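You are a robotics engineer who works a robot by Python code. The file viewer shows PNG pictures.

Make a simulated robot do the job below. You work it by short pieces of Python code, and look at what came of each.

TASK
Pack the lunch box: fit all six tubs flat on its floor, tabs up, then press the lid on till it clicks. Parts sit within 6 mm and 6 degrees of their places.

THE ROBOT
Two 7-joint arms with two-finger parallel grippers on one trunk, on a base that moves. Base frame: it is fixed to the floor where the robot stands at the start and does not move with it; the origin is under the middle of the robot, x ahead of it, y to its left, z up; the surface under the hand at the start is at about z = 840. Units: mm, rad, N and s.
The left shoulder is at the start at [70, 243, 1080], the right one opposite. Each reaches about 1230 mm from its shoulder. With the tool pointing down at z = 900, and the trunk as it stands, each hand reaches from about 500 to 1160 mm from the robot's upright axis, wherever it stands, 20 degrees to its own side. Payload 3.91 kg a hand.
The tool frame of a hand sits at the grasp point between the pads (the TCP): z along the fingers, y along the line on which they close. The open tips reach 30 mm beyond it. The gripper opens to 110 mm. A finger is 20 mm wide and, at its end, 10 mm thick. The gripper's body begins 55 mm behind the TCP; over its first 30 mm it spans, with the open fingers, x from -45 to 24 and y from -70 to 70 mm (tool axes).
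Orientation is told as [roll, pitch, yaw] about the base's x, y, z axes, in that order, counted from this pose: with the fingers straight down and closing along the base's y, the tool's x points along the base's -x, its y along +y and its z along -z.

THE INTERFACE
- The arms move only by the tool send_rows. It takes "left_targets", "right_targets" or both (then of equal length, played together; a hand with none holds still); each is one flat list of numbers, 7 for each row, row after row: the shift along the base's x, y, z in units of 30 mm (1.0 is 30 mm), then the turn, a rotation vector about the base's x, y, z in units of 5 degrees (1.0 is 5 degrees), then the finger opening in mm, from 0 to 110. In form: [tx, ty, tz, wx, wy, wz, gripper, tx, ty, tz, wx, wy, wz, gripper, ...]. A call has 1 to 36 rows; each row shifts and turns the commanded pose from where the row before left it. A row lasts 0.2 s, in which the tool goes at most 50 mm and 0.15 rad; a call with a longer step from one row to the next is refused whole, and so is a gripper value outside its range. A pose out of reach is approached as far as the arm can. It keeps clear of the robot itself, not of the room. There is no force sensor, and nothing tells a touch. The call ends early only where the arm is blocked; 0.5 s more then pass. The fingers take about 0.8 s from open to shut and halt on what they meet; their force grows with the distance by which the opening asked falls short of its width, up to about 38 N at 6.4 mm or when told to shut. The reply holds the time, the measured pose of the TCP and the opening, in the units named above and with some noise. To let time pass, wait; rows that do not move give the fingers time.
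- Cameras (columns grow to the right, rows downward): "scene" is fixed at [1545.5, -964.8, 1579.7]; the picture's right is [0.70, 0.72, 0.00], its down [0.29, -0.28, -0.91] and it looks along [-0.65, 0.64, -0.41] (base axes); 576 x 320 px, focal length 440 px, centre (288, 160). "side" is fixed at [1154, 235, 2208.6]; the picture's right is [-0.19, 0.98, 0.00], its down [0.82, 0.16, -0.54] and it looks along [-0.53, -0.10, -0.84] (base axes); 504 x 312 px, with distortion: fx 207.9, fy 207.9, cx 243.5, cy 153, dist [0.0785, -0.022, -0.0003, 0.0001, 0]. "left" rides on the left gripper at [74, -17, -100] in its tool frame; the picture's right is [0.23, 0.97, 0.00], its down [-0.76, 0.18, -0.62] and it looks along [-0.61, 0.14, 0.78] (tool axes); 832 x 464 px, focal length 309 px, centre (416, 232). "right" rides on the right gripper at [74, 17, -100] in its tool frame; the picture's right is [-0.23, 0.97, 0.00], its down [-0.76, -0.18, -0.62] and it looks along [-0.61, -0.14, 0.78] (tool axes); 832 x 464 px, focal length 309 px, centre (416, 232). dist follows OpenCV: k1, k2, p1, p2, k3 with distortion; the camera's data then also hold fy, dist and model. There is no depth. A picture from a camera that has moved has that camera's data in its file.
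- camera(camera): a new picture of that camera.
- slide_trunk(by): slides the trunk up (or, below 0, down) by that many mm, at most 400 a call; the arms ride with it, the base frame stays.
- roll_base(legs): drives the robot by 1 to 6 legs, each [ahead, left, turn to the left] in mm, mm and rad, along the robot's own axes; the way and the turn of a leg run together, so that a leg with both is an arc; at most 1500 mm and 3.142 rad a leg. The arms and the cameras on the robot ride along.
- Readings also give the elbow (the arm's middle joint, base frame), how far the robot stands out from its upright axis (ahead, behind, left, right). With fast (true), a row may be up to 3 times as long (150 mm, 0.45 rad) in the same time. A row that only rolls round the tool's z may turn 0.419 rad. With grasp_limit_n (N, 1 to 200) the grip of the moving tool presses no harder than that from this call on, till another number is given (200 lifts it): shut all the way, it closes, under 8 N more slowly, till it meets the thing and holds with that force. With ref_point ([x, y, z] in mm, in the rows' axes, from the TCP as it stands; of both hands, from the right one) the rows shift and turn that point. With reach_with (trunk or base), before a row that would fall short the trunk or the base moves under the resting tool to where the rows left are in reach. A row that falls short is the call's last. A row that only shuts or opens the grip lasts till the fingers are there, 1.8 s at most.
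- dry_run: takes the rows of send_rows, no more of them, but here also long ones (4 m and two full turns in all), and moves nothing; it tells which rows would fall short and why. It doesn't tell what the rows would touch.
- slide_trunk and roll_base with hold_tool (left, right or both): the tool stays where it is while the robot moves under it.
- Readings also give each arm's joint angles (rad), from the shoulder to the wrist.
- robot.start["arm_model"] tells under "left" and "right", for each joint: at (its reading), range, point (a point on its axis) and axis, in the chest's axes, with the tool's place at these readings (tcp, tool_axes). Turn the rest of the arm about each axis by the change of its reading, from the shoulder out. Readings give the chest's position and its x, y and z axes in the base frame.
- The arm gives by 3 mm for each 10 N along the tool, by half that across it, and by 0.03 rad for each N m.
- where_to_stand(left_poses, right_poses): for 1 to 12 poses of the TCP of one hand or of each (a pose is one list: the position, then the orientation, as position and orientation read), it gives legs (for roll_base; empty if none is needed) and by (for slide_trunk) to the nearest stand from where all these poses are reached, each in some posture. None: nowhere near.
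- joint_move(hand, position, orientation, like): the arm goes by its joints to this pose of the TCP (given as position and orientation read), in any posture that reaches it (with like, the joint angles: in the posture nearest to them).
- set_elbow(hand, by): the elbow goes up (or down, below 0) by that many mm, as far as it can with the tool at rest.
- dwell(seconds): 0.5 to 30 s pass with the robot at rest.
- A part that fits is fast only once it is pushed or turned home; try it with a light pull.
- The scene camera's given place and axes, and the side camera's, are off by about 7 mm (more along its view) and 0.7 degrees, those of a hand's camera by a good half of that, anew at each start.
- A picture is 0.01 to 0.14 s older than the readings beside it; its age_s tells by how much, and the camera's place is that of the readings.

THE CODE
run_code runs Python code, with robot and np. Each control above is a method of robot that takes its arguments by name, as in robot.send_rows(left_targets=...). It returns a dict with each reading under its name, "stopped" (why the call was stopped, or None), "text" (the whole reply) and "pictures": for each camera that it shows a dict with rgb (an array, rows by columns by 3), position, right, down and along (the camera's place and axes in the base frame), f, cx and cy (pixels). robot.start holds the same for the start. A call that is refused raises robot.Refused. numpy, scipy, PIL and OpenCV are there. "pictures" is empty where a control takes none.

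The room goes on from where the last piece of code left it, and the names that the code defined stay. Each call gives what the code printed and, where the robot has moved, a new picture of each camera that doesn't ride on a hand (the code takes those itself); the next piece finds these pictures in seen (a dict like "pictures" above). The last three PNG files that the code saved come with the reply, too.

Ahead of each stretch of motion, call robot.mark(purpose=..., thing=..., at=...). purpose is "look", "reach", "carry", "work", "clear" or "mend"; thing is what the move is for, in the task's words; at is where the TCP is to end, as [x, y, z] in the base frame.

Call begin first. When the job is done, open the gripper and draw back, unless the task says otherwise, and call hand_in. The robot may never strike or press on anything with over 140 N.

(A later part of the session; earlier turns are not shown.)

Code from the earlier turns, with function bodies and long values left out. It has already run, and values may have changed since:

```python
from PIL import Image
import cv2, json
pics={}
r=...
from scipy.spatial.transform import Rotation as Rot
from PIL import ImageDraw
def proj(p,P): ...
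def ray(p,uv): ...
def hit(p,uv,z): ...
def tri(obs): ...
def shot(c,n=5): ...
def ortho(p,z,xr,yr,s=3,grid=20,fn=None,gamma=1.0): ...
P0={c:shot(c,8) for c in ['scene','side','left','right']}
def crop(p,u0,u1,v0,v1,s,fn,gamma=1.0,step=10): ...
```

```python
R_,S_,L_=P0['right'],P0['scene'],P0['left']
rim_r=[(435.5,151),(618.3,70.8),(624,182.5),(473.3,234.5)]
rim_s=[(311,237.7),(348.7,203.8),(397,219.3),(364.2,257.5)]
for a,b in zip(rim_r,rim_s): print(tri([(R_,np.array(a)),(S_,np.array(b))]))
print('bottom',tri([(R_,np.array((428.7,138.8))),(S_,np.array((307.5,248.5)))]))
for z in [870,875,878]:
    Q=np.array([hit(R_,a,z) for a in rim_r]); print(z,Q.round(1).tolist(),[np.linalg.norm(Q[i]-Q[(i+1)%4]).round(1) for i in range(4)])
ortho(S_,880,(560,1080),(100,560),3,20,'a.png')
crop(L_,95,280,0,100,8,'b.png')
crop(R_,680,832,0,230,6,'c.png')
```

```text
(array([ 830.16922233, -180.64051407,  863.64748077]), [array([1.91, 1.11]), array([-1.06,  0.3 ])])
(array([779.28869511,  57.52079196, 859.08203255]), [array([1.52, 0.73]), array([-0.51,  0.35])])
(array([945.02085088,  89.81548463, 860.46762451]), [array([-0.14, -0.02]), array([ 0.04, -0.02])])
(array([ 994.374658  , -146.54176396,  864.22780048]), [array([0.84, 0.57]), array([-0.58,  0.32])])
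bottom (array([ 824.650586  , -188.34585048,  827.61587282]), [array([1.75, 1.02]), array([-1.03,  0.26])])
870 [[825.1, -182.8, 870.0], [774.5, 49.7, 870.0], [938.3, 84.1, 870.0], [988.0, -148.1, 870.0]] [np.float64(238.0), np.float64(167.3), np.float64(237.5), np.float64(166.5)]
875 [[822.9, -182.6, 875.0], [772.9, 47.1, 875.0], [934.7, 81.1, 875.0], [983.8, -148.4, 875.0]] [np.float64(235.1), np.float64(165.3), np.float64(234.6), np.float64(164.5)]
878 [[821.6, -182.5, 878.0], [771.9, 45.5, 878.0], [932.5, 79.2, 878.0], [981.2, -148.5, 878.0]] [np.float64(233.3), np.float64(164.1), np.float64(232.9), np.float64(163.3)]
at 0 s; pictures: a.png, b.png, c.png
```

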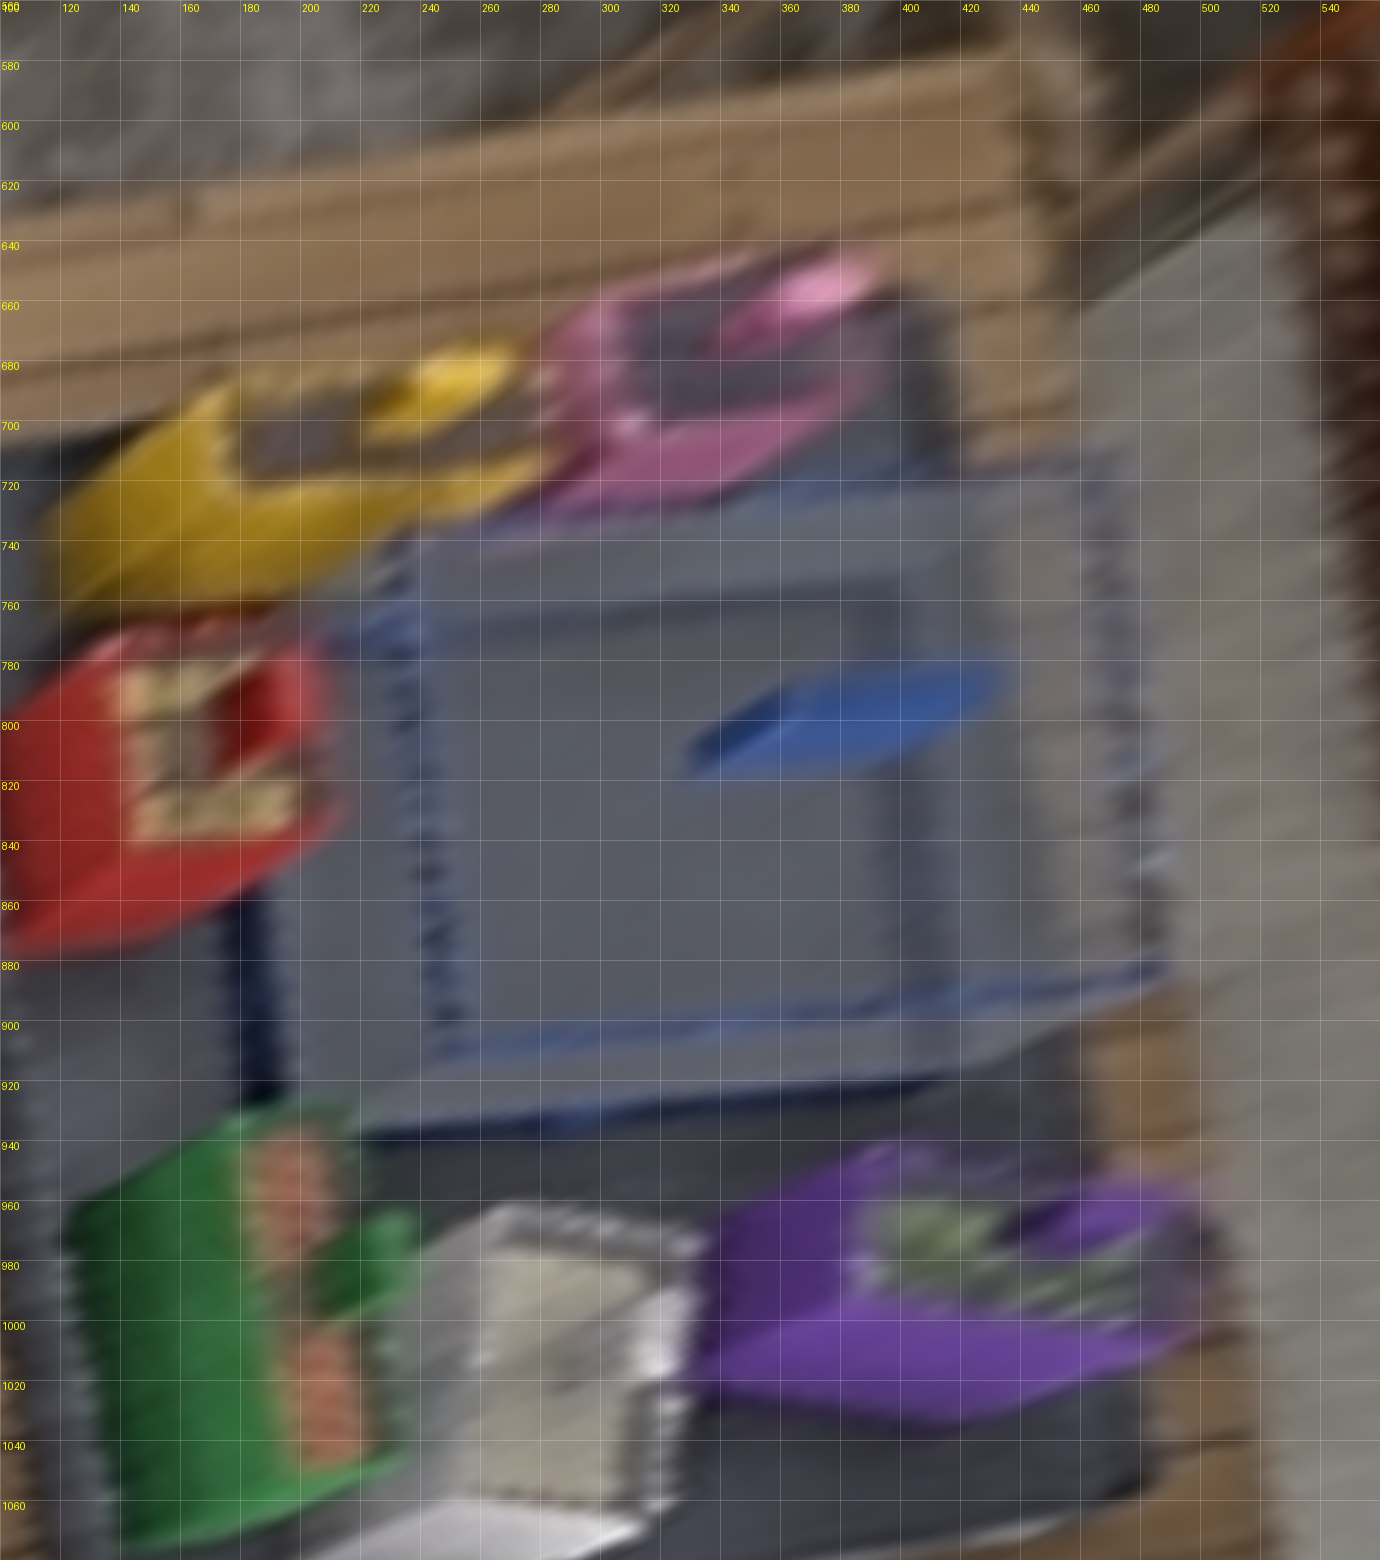

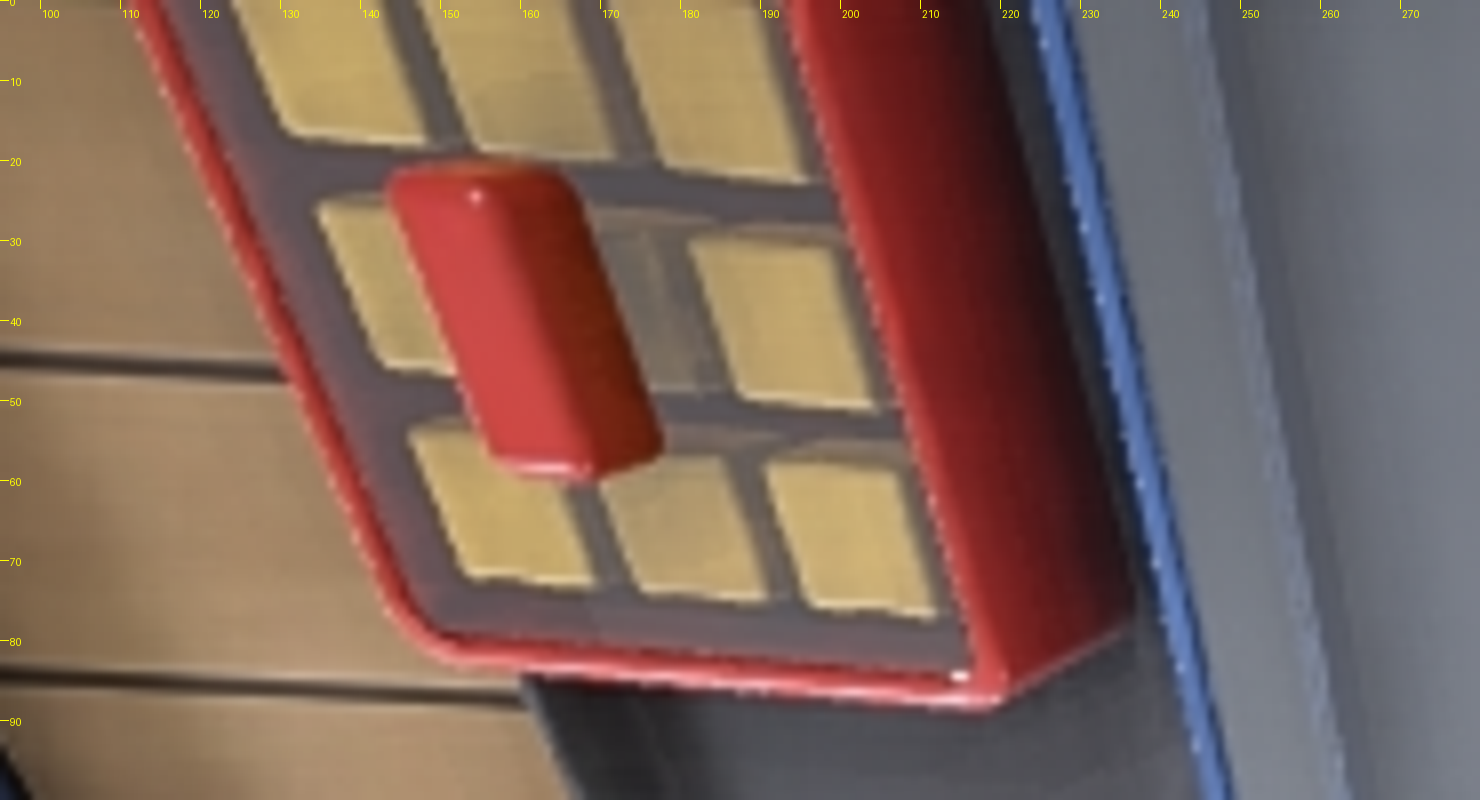

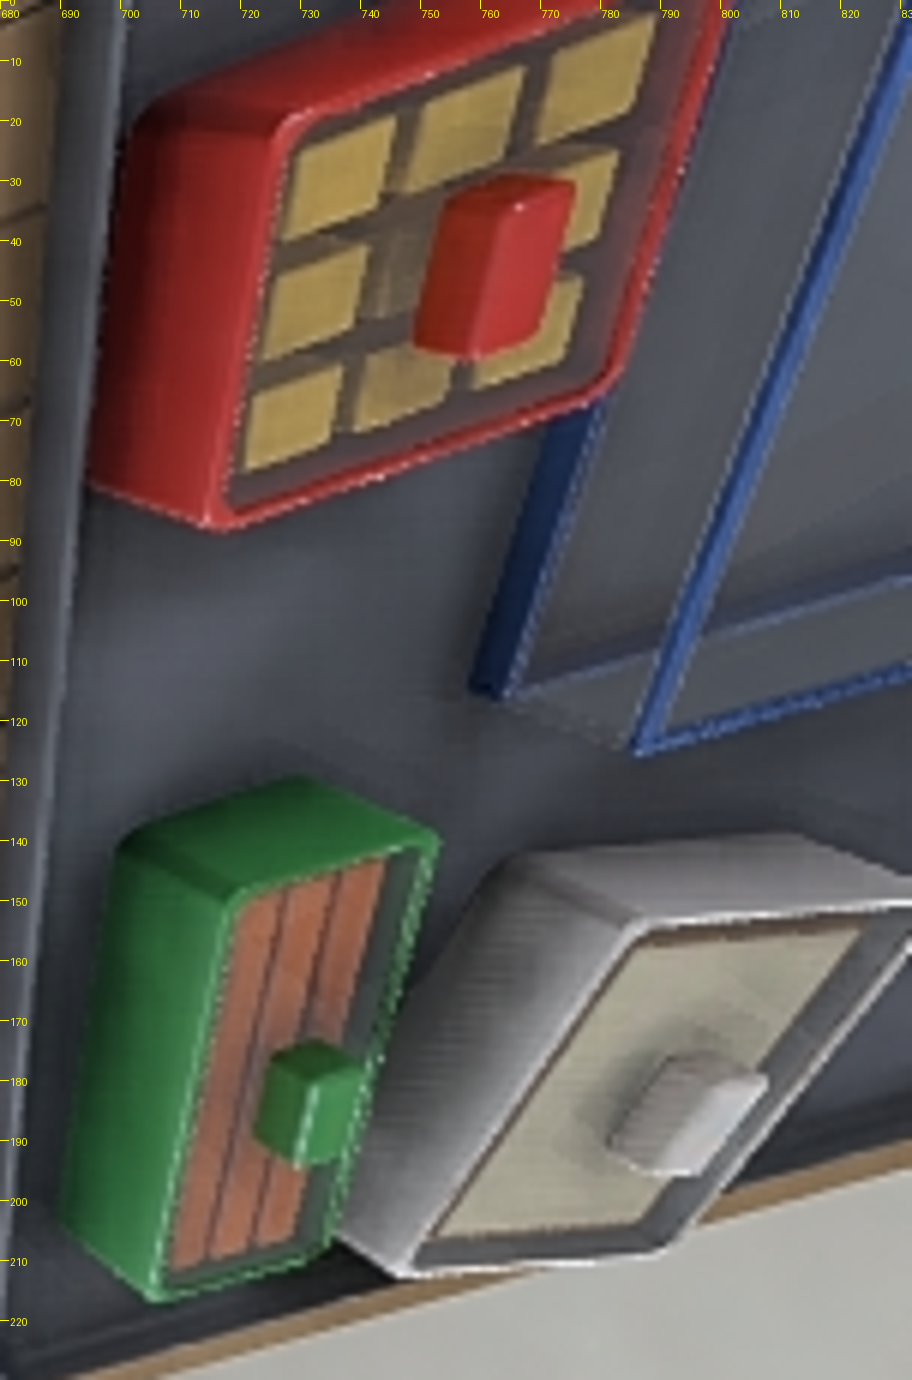

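```python
def axes(th):  # th deg: u = +y turned by th about z ; v = +x turned by th
    t=np.radians(th); return np.array([-np.sin(t),np.cos(t),0]),np.array([np.cos(t),np.sin(t),0])
def lortho(p,c,th,z,ur,vr,s=6,grid=10,fn=None,gamma=1.0,rects=(),alpha=40):
    U,V=axes(th)
    us=np.arange(int((ur[1]-ur[0])*s))/s+ur[0]+.5/s; vs=np.arange(int((vr[1]-vr[0])*s))/s+vr[0]+.5/s
    VV,UU=np.meshgrid(vs,us,indexing='ij')
    P=np.array([c[0],c[1],z])+UU[...,None]*U+VV[...,None]*V
    uv=proj(p,P).astype(np.float32)-0.5
    im=cv2.remap(p['rgb'],uv[...,0],uv[...,1],cv2.INTER_CUBIC)
    if gamma!=1: im=(255*(im/255.)**gamma).astype(np.uint8)
    I=Image.fromarray(im); D=ImageDraw.Draw(I,'RGBA')
    if grid:
        for x in range(int(np.ceil(vr[0]/grid))*grid,int(vr[1]),grid):
            D.line([(0,(x-vr[0])*s),(I.size[0],(x-vr[0])*s)],fill=(255,255,255,alpha)); D.text((2,(x-vr[0])*s),str(x),fill=(255,255,0,255))
        for y in range(int(np.ceil(ur[0]/grid))*grid,int(ur[1]),grid):
            D.line([((y-ur[0])*s,0),((y-ur[0])*s,I.size[1])],fill=(255,255,255,alpha)); D.text(((y-ur[0])*s+2,2),str(y),fill=(255,255,0,255))
    for (a,b,c_,d) in rects:
        D.rectangle([(a-ur[0])*s,(c_-vr[0])*s,(b-ur[0])*s,(d-vr[0])*s],outline=(0,255,255,200))
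    if fn: I.save(fn)
    return I
def tile(ims,n,fn):
    w=max(i.size[0] for i in ims);h=max(i.size[1] for i in ims)
    T=Image.new('RGB',(w*n,h*((len(ims)+n-1)//n)))
    for k,i in enumerate(ims): T.paste(i,((k%n)*w,(k//n)*h))
    T.save(fn)
lortho(R_,(878.6,-50.7),12.2,875,(-130,130),(-100,100),6,10,'a.png',0.7)
tile([lortho(R_,(777,190),7,880,(-75,75),(-75,75),4),lortho(R_,(961,225),10,880,(-75,75),(-75,75),4),
      lortho(L_,(988,314),-8,880,(-75,75),(-75,75),4),lortho(L_,(940,469),-8,880,(-75,75),(-75,75),4)],2,'b.png')
Sd=P0['side']
tile([lortho(Sd,(666,238),8,880,(-75,75),(-75,75),4),lortho(Sd,(636,355),10,880,(-75,75),(-75,75),4),
      lortho(S_,(701,230),8,880,(-75,75),(-75,75),4),lortho(S_,(672,342),10,880,(-75,75),(-75,75),4)],2,'c.png')
```

```text
at 0 s; pictures: a.png, b.png, c.png
```

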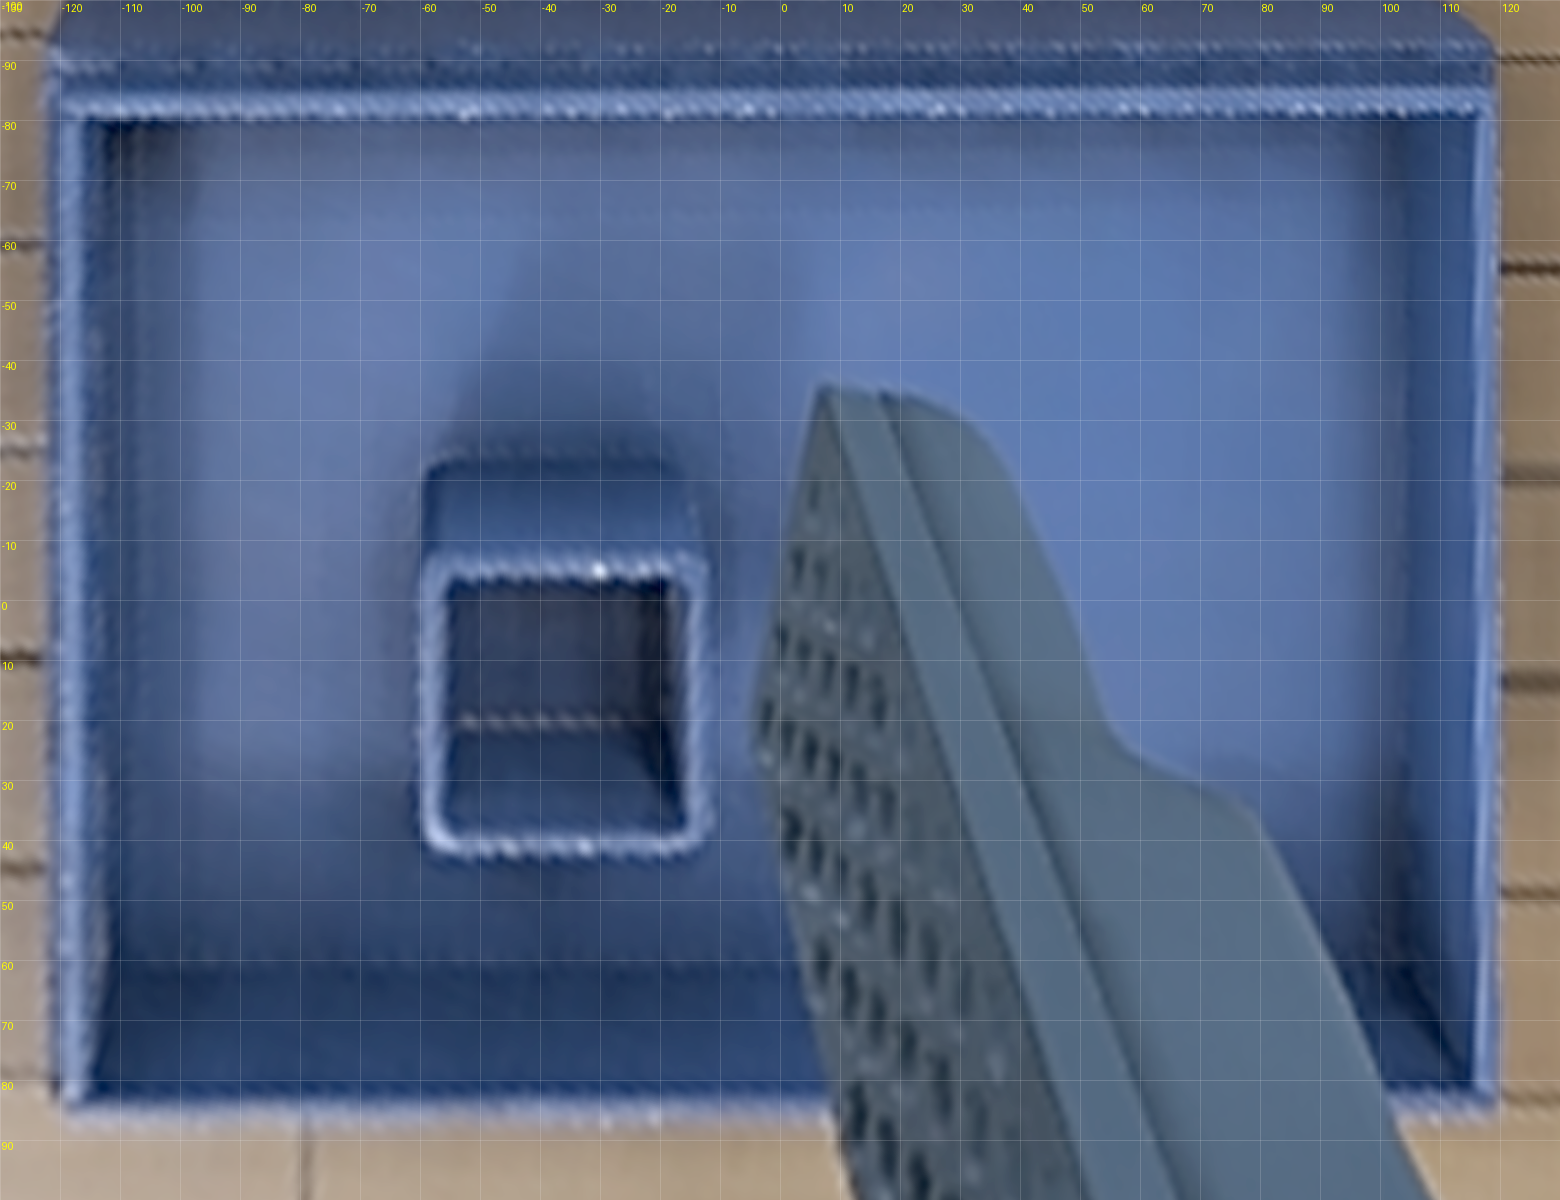

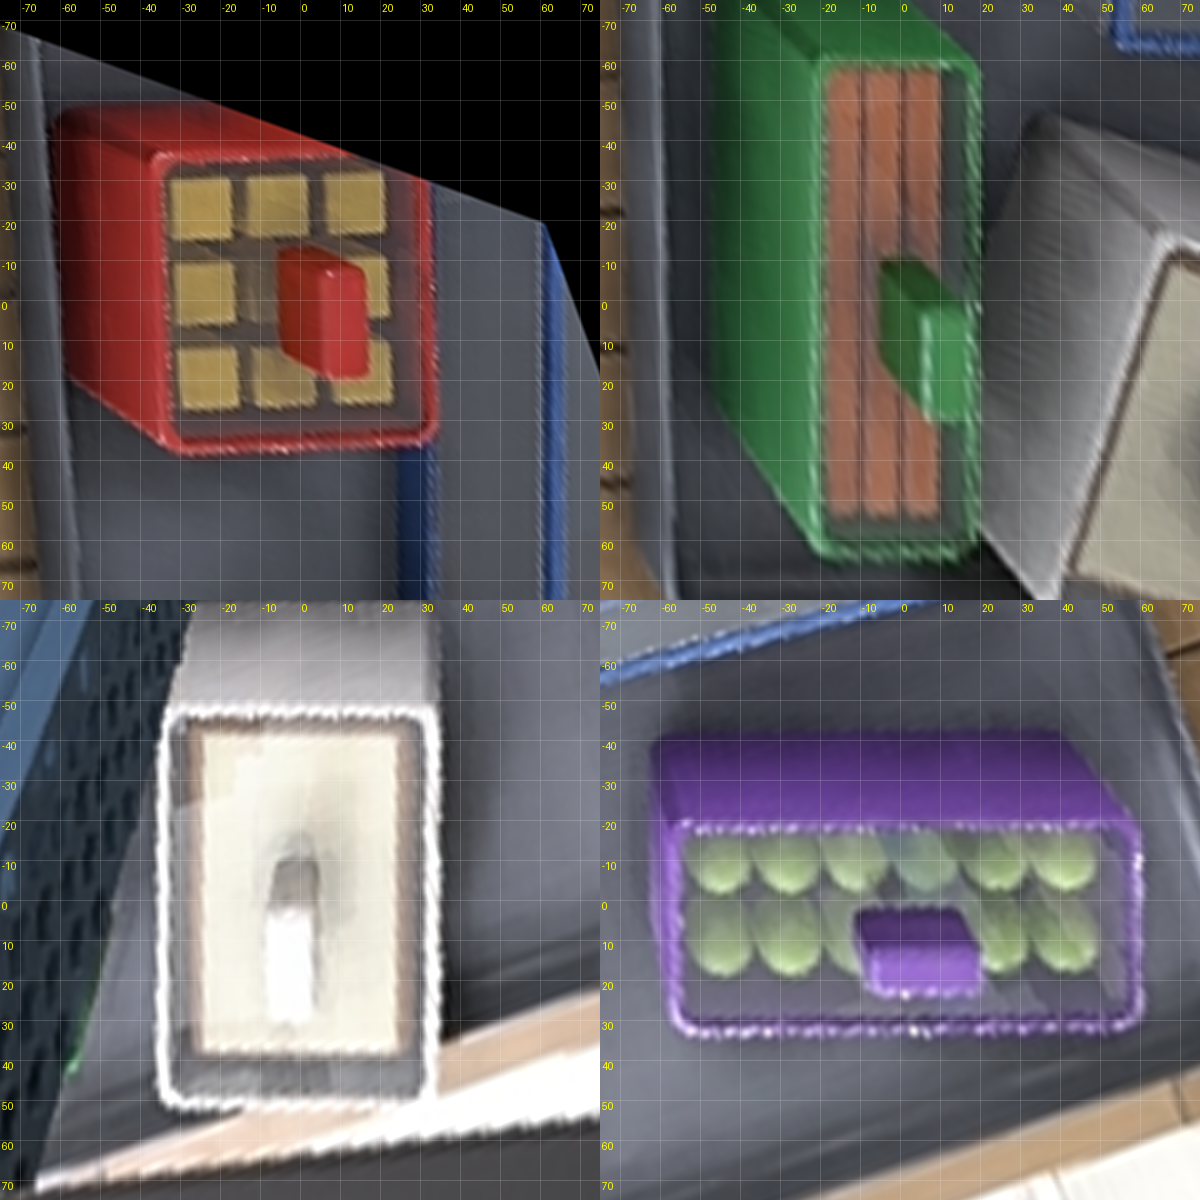

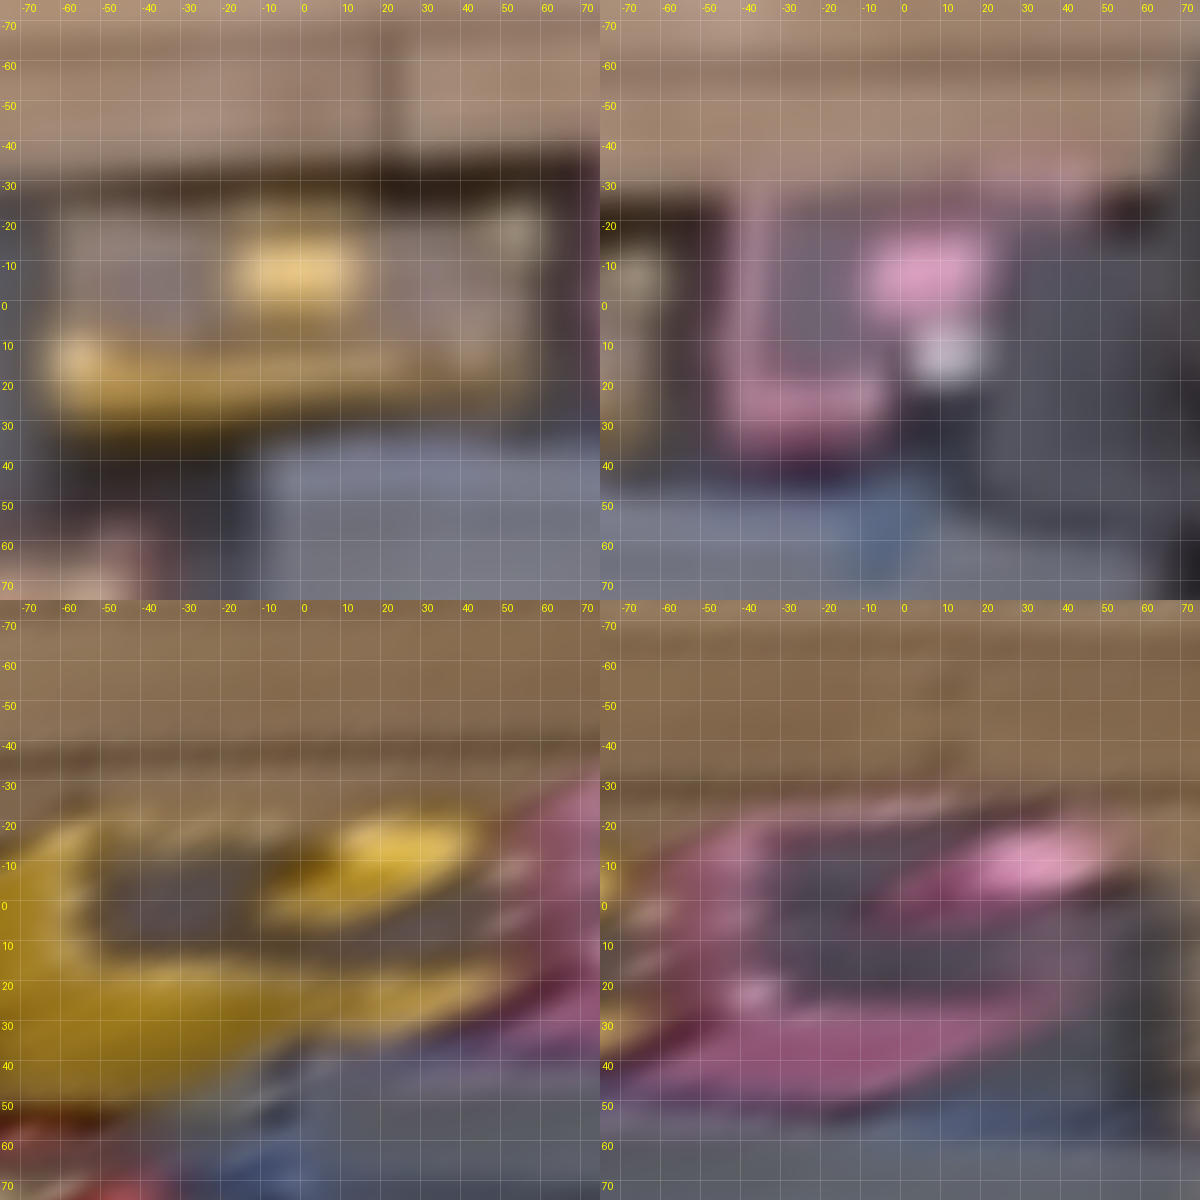

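```python
R0=np.diag([-1.,1,-1])
def Rtool(o): return Rot.from_euler('xyz',o).as_matrix()@R0
rs=[robot.camera(camera='left') for i in range(12)]
pp=np.array([r['left_position'] for r in rs]);oo=np.array([r['left_orientation'] for r in rs])
print(pp.mean(0),pp.std(0),oo.mean(0),oo.std(0))
cp=np.array([r['pictures']['left']['position'] for r in rs]); print(cp.mean(0),cp.std(0))
for r in rs[:4]:
    Rt=Rtool(r['left_orientation']);p=r['pictures']['left']
    print(r['time_s'],r['left_position'],r['left_orientation'],r['left_finger_gap'],(Rt.T@(p['position']-r['left_position'])).round(2),(Rt.T@p['right']).round(4),(Rt.T@p['along']).round(4))
d=np.radians
poses=[[640,355,912,0,0,d(-80)],[920,-130,912,0,0,d(12)],[670,240,912,0,0,d(-82)],[940,-40,912,0,0,d(-78)],[945,470,912,0,0,d(82)],[945,470,912,0,0,d(-98)],[990,312,912,0,0,d(-8)],[850,-125,912,0,0,d(-78)],[785,372,912,0,0,d(-84)]]
print(robot.where_to_stand(left_poses=poses)['text'])
```

```text
Traceback (most recent call last):
  File "code6", line 5, in <module>
    pp=np.array([r['left_position'] for r in rs]);oo=np.array([r['left_orientation'] for r in rs])
                 ~^^^^^^^^^^^^^^^^^
KeyError: 'left_position'
at 0 s; pictures: none, as the robot has not moved
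```

```python
print(rs[0].keys())
cp=np.array([r['pictures']['left']['position'] for r in rs]); print(cp.mean(0),cp.std(0))
ca=np.array([r['pictures']['left']['along'] for r in rs]); print(ca.mean(0),ca.std(0))
ca=np.array([r['pictures']['left']['right'] for r in rs]); print(ca.mean(0),ca.std(0))
print(cp)
st=robot.start
Rt=Rtool(st['left_orientation']);p=P0['left']
print((Rt.T@(p['position']-st['left_position'])).round(2),(Rt.T@p['right']).round(4),(Rt.T@p['down']).round(4),(Rt.T@p['along']).round(4))
Rt=Rtool(st['right_orientation']);p=P0['right']
print((Rt.T@(p['position']-st['right_position'])).round(2),(Rt.T@p['right']).round(4),(Rt.T@p['down']).round(4),(Rt.T@p['along']).round(4))
d=np.radians
poses=[[640,355,912,0,0,d(-80)],[920,-130,912,0,0,d(12)],[670,240,912,0,0,d(-82)],[940,-40,912,0,0,d(-78)],[945,470,912,0,0,d(82)],[945,470,912,0,0,d(-98)],[990,312,912,0,0,d(-8)],[850,-125,912,0,0,d(-78)],[785,372,912,0,0,d(-84)]]
print(robot.where_to_stand(left_poses=[[float(a) for a in q] for q in poses])['text'])
crop(L_,160,330,130,280,8,'a.png',0.7)
crop(L_,490,660,180,330,8,'b.png',0.7)
```

```text
dict_keys(['stopped', 'text', 'taken', 'pictures'])
[ 693.4  393.  1196.5] [2.27373675e-13 0.00000000e+00 0.00000000e+00]
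[ 0.6052  0.1421 -0.7833] [0.00000000e+00 2.77555756e-17 0.00000000e+00]
[-2.280e-01  9.737e-01  5.000e-04] [5.55111512e-17 3.33066907e-16 1.08420217e-19]
[[ 693.4  393.  1196.5]
 [ 693.4  393.  1196.5]
 [ 693.4  393.  1196.5]
 [ 693.4  393.  1196.5]
 [ 693.4  393.  1196.5]
 [ 693.4  393.  1196.5]
 [ 693.4  393.  1196.5]
 [ 693.4  393.  1196.5]
 [ 693.4  393.  1196.5]
 [ 693.4  393.  1196.5]
 [ 693.4  393.  1196.5]
 [ 693.4  393.  1196.5]]
[  72.32  -16.73 -101.13] [ 2.270e-01  9.739e-01 -3.000e-04] [-0.7624  0.1775 -0.6225] [-0.6061  0.1415  0.7827]
[  73.32   18.52 -102.06] [-0.2246  0.9744 -0.0014] [-0.7618 -0.1765 -0.6234] [-0.6078 -0.139   0.7819]
legs: [[150.0, 0.0, 0.0]]
by: 0.0
at 0 s; pictures: scene, side, a.png, b.png
```

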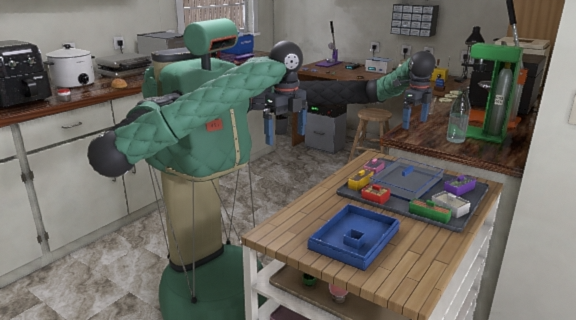

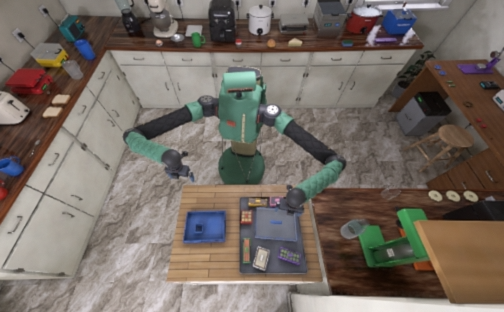

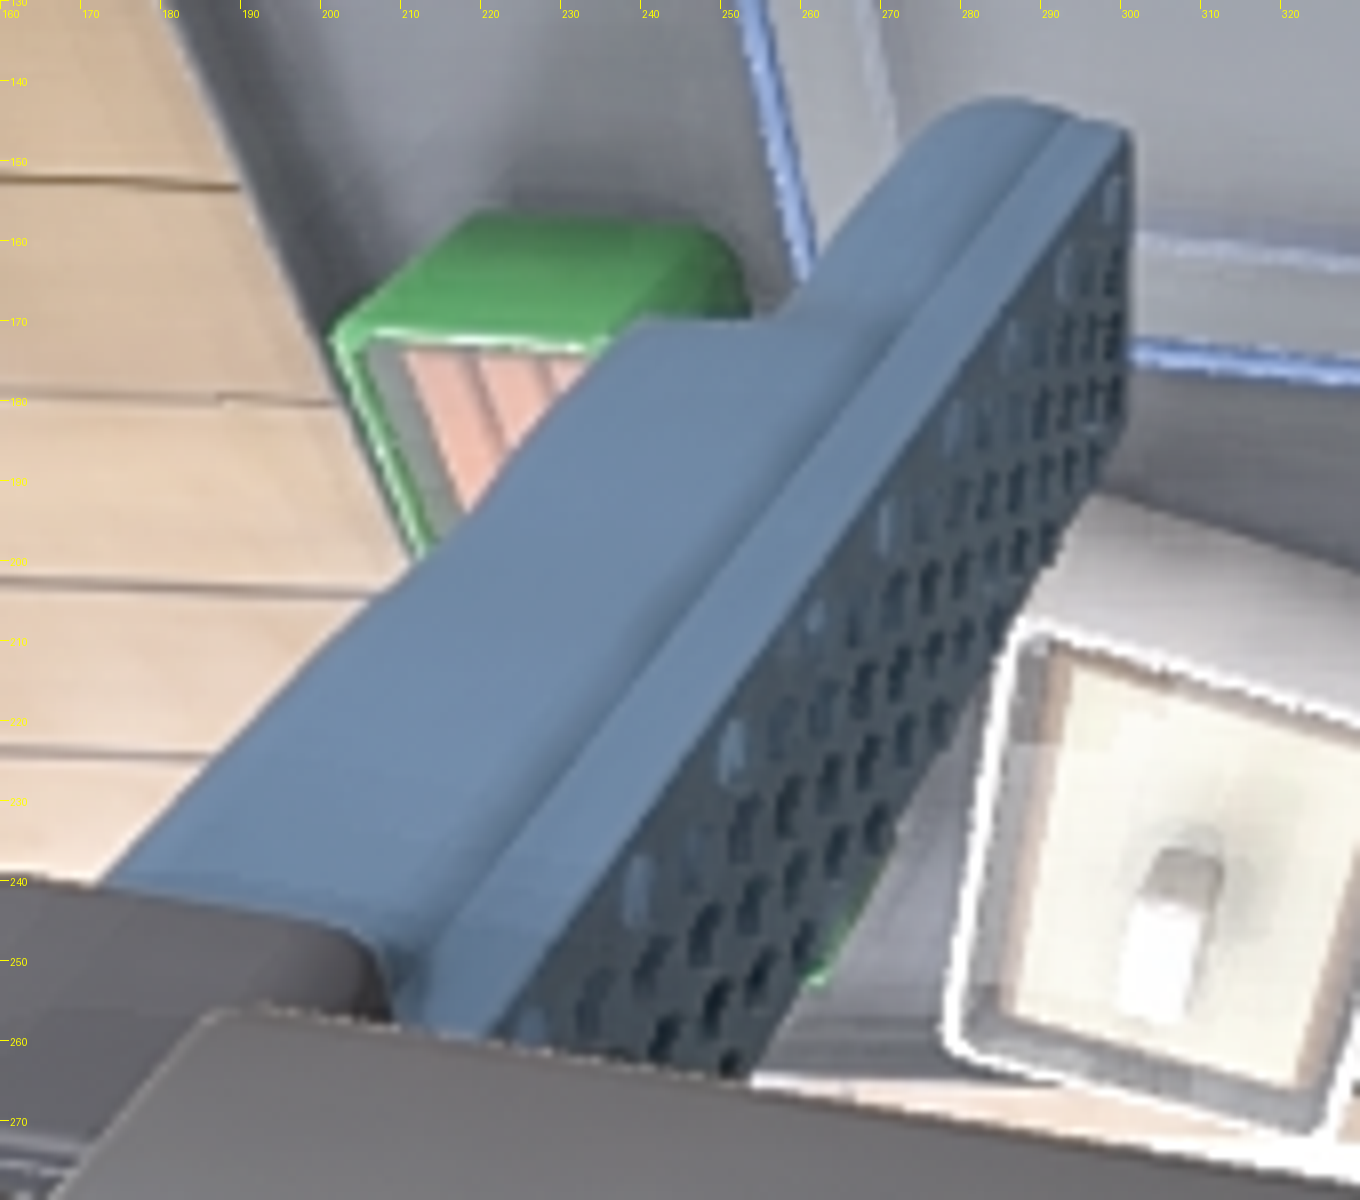

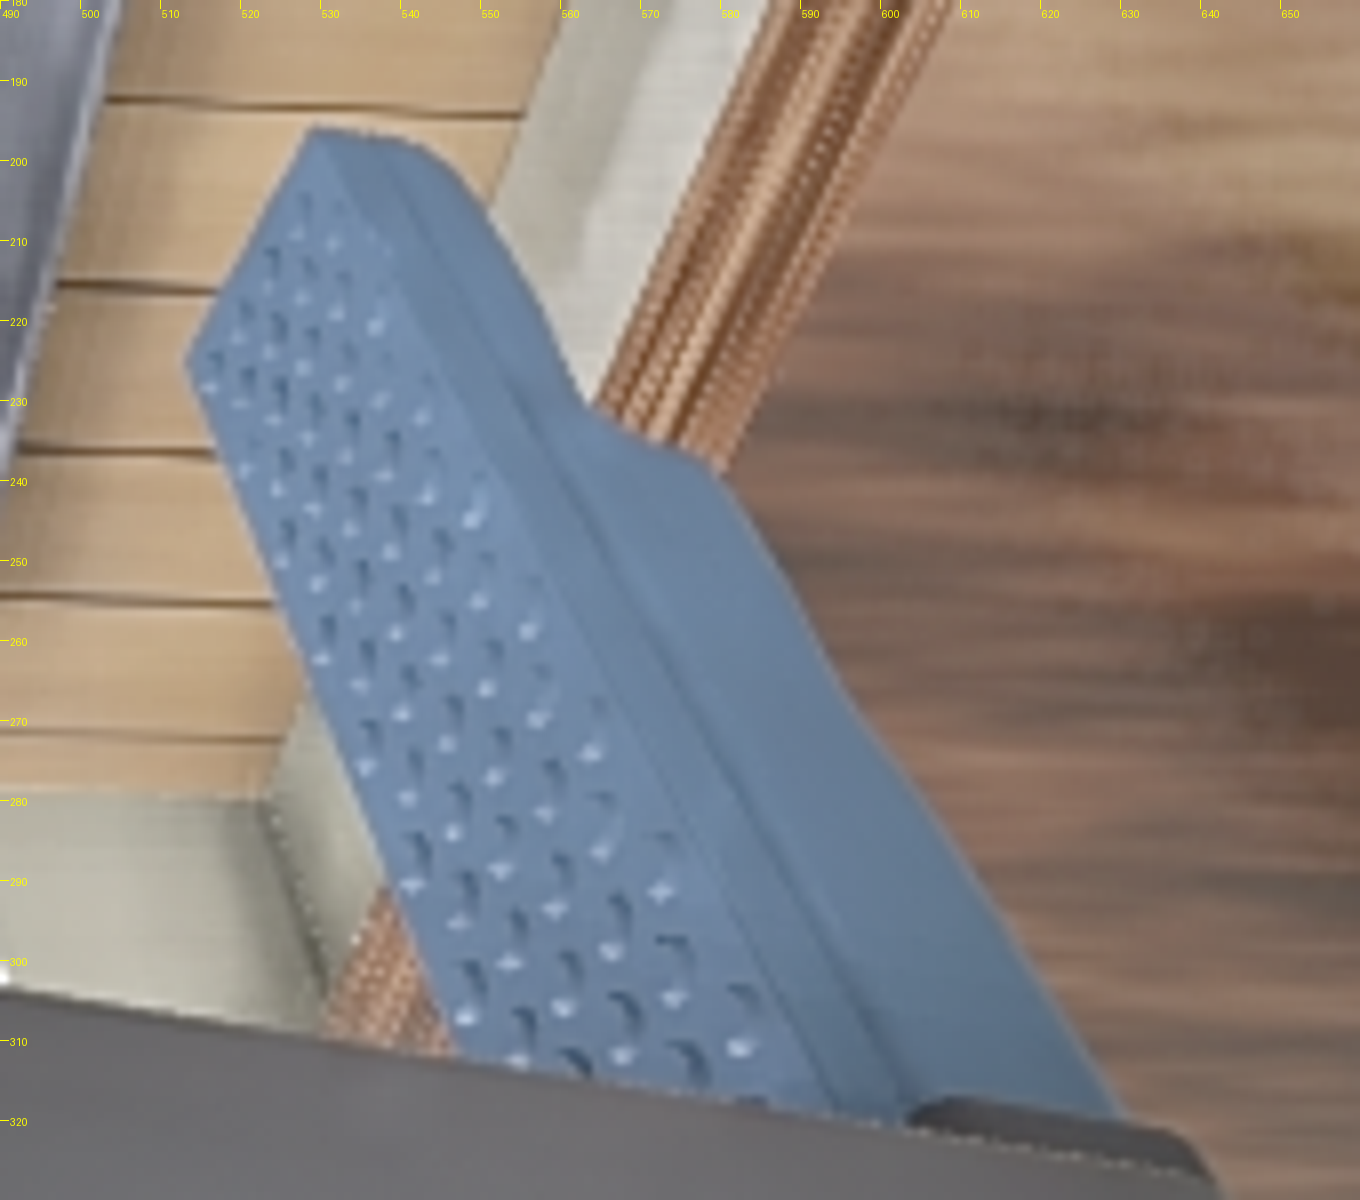

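```python
Rt=Rtool(st['left_orientation']);t=np.array(st['left_position'])
for X,uv in [([10,-55,30],(301.3,146.5)),([-10,-55,30],(300.8,184)),([10,55,30],(529,195.7)),([-10,55,30],(513,225))]:
    print(X,proj(L_,t+Rt@np.array(X)).round(1),uv)
def rows_between(p0,yaw0,way,grip):
    out=[];p=np.array(p0,float);y=yaw0
    for q in way:
        out+=list((np.array(q[:3])-p)/30)+[0,0,(q[3]-y)/5,grip]; p=np.array(q[:3],float);y=q[3]
    return [float(a) for a in out]
tests={'pink':[[640,355,980,-80],[640,355,912,-80],[640,355,980,-80],[920,-130,980,12],[920,-130,908,12]],
'purpleA':[[945,470,980,82],[945,470,912,82],[945,470,980,82],[890,40,980,12],[890,40,908,12]],
'purpleB':[[945,470,980,-98],[945,470,912,-98],[945,470,980,-98],[890,40,980,12],[890,40,908,12]],
'white':[[990,312,980,-8],[990,312,912,-8],[990,312,980,-8],[850,-125,980,-78],[850,-125,908,-78]],
'yellow':[[670,240,980,-82],[670,240,912,-82],[670,240,980,-82],[940,-40,980,-78],[940,-40,908,-78]],
'lid':[[785,372,980,-84],[785,372,912,-84],[785,372,980,-84],[880,-50,980,-78],[880,-50,925,-78]]}
for k,w in tests.items():
    print(k,robot.dry_run(left_targets=rows_between(t,0,w,30))['text'])
```

```text
[10, -55, 30] [298.2 138.4] (301.3, 146.5)
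[-10, -55, 30] [298.4 178.1] (300.8, 184)
[10, 55, 30] [530.3 188.1] (529, 195.7)
[-10, 55, 30] [513.1 220.4] (513, 225)
pink every row is in reach
purpleA every row is in reach
purpleB every row is in reach
white every row is in reach
yellow every row is in reach
lid every row is in reach
at 0 s; pictures: scene, side
```

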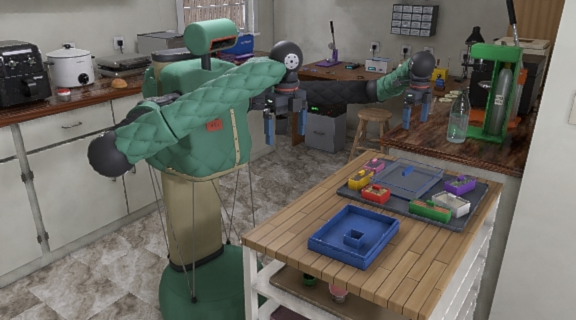

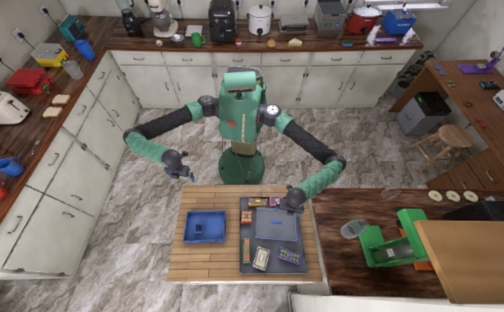

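```python
from scipy.interpolate import PchipInterpolator
CMD={'p':np.array(st['left_position'],float),'R':Rot.from_euler('xyz',[0,0,0]),'g':110.0}
LOG=[]; LAST={'r':st}
def plan(way,g=None,vmax=40,wmax=7.0,nmin=2,gs=None,ease=True):
    # way: list of [x,y,z,yaw_deg(,roll_deg,pitch_deg)] ; smooth path through them
    e=CMD['R'].as_euler('xyz',degrees=True)
    W=[list(CMD['p'])+[e[2],e[0],e[1]]]+[list(w)+[0,0][:6-len(w)] for w in way]
    W=np.array(W,float)
    seg=[max(np.linalg.norm(W[i+1,:3]-W[i,:3])/vmax,np.linalg.norm(W[i+1,3:]-W[i,3:])/wmax,1e-3) for i in range(len(W)-1)]
    s=np.r_[0,np.cumsum(seg)]
    f=PchipInterpolator(s,W,axis=0)
    n=max(nmin,int(np.ceil(s[-1])))
    while True:
        if ease and n>=3:
            w=np.minimum(1,np.minimum(np.arange(1,n+1),np.arange(n,0,-1))/2.5)
        else: w=np.ones(n)
        ss=np.r_[0,np.cumsum(w)]/w.sum()*s[-1]
        Q=f(ss); dq=np.diff(Q,axis=0)
        if np.linalg.norm(dq[:,:3],axis=1).max()<=vmax*1.12 and np.linalg.norm(dq[:,3:],axis=1).max()<=min(wmax*1.12,8.4): break
        n+=1
    rows=[];g0=CMD['g']; g1=g0 if g is None else g
    Rs=[Rot.from_euler('xyz',[q[4],q[5],q[3]],degrees=True) for q in Q]
    for i in range(n):
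        rv=(Rs[i+1]*Rs[i].inv()).as_rotvec(degrees=True)
        rows+=list(dq[i,:3]/30)+list(rv/5)+[g1]
    return [float(a) for a in rows],Q[-1,:3],Rs[-1],g1
def show(r):
    print('t',r['time_s'],'pos',r['left_position'],'ori',np.degrees(r['left_orientation']).round(2),'gap',r['left_finger_gap'],'stop',r['stopped'],'| cmd',CMD['p'].round(1),CMD['R'].as_euler('xyz',degrees=True).round(2),'| q',r['left_joint angles'],'elb',r['left_elbow'],'chest',r['chest position'])
def go(way,g=None,kw={},**k):
    rows,p,R,g1=plan(way,g,**k)
    r=robot.send_rows(left_targets=rows,**kw)
    CMD.update(p=p,R=R,g=g1); LAST['r']=r; LOG.append(r); show(r)
    if r['stopped']: print(r['text'])
    return r
def grip(g,**kw):
    r=robot.send_rows(left_targets=[0,0,0,0,0,0,float(g)],**kw); CMD['g']=g; LAST['r']=r; LOG.append(r); show(r); return r
V={}
def view(name,n=4,cam='left'):
    p=shot(cam,n); r=LAST['r']; p['t']=np.array(r[cam+'_position']); p['o']=np.array(r[cam+'_orientation']); p['gap']=r[cam+'_finger_gap']; V[name]=p
    Rt=Rtool(p['o']); print(name,'mount',(Rt.T@(p['position']-p['t'])).round(2),(Rt.T@p['along']).round(4))
    return p
def big(p,fn,gamma=1.0):
    im=(255*(p['rgb']/255.)**gamma).astype(np.uint8)
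    Image.fromarray(im).resize((1664,928),Image.LANCZOS).save(fn)
V['s0']=dict(P0['left'],t=np.array(st['left_position']),o=np.array(st['left_orientation']),gap=110)
robot.mark(purpose='reach',thing='pink tub',at=[640,358,912])
r=go([[642,362,1010,-80]],g=40)
print(r['pictures'].keys())
p=view('pink1'); big(p,'a.png')
```

```text
t 3.5 pos [642.5, 360.6, 1012.2] ori [  0.17  -0.11 -79.7 ] gap 39.6 stop None | cmd [ 642.  362. 1010.] [  0.   0. -80.] | q [1.527, 1.168, -1.251, 2.091, 1.686, -1.813, -0.457] elb [314.5, 725.9, 1080.0] chest [9.6, 1.5, 1080.6]
dict_keys([])
pink1 mount [  74.62  -17.1  -100.6 ] [-0.6075  0.1419  0.7815]
at 4 s; pictures: scene, side, a.png
```

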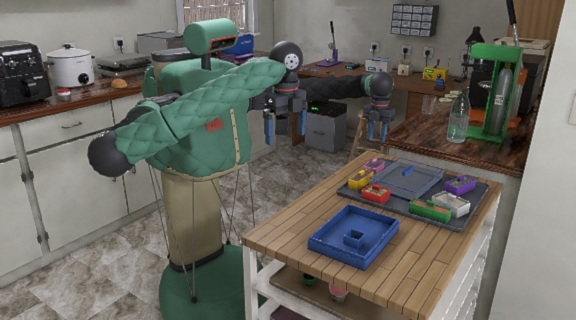

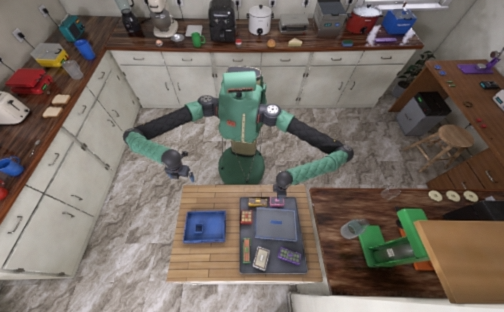

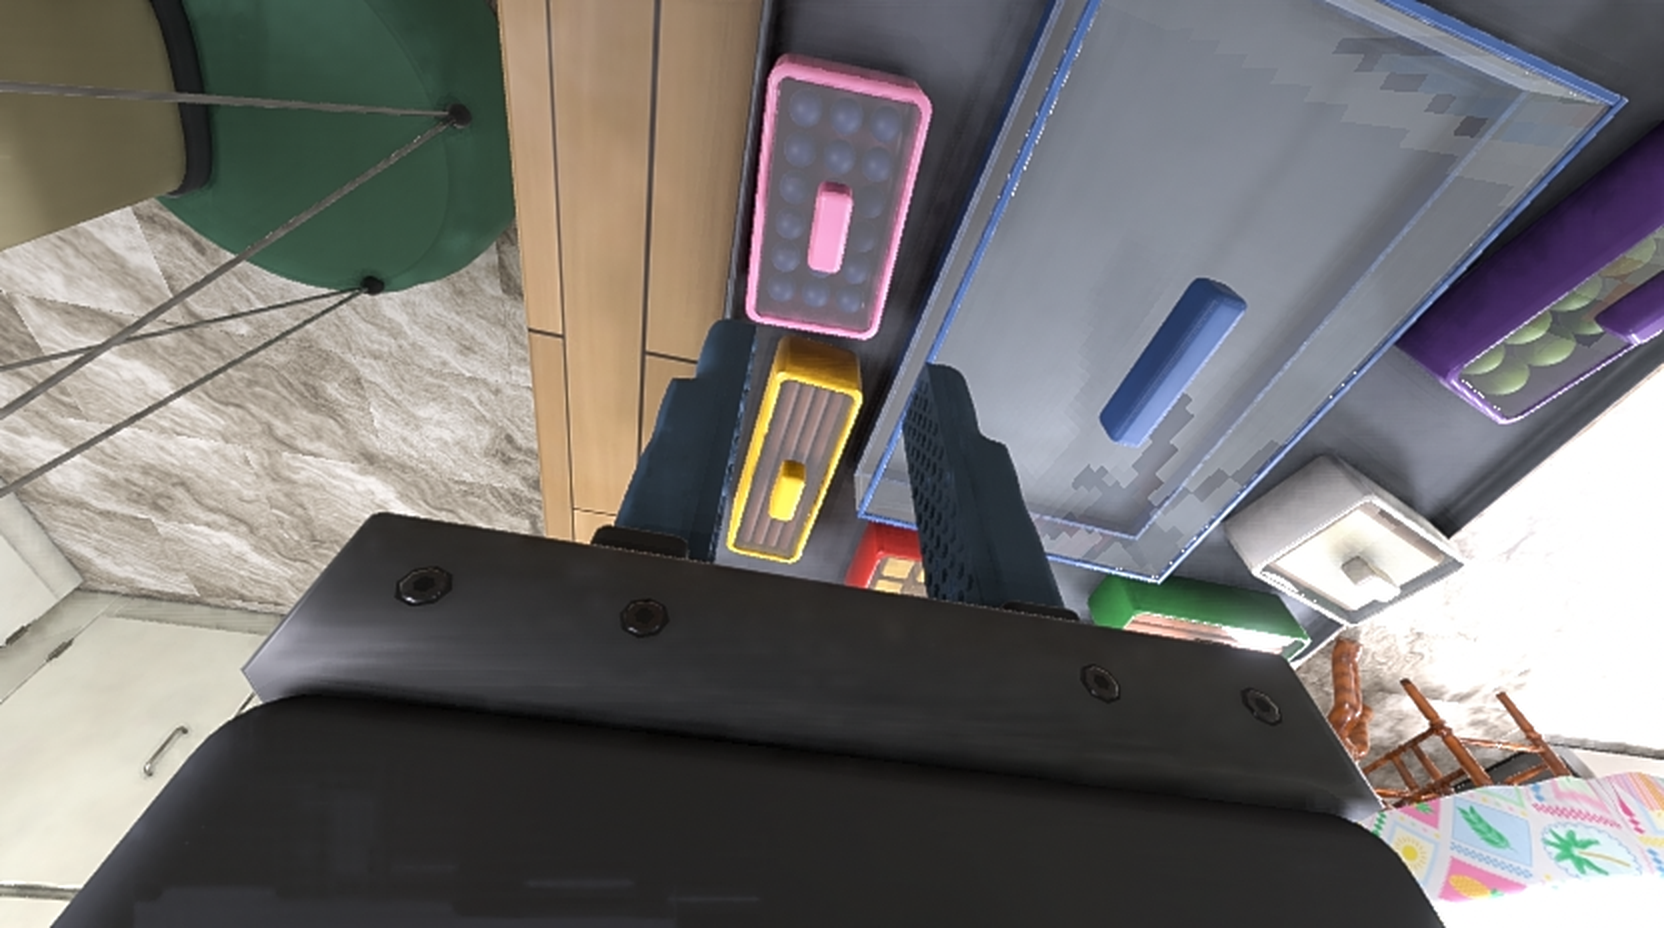

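```python
p=V['pink1']
print({k:v for k,v in p.items() if k!='rgb'})
ortho(p,880,(580,1080),(150,560),3,20,'a.png')
tile([lortho(p,(668,244),8,880,(-70,70),(-45,45),8),lortho(p,(638,362),10,880,(-70,70),(-45,45),8)],1,'b.png')
```

```text
{'position': array([ 612. ,  431.1, 1112.6]), 'right': array([0.9178, 0.397 , 0.0034]), 'down': array([ 0.3076, -0.7166,  0.626 ]), 'along': array([ 0.2508, -0.5735, -0.7799]), 'f': 309.0, 'cx': 416.0, 'cy': 232.0, 'age_s': 0.046, 't': array([ 642.5,  360.6, 1012.2]), 'o': array([ 0.003, -0.002, -1.391]), 'gap': 39.6}
at 4 s; pictures: a.png, b.png
```

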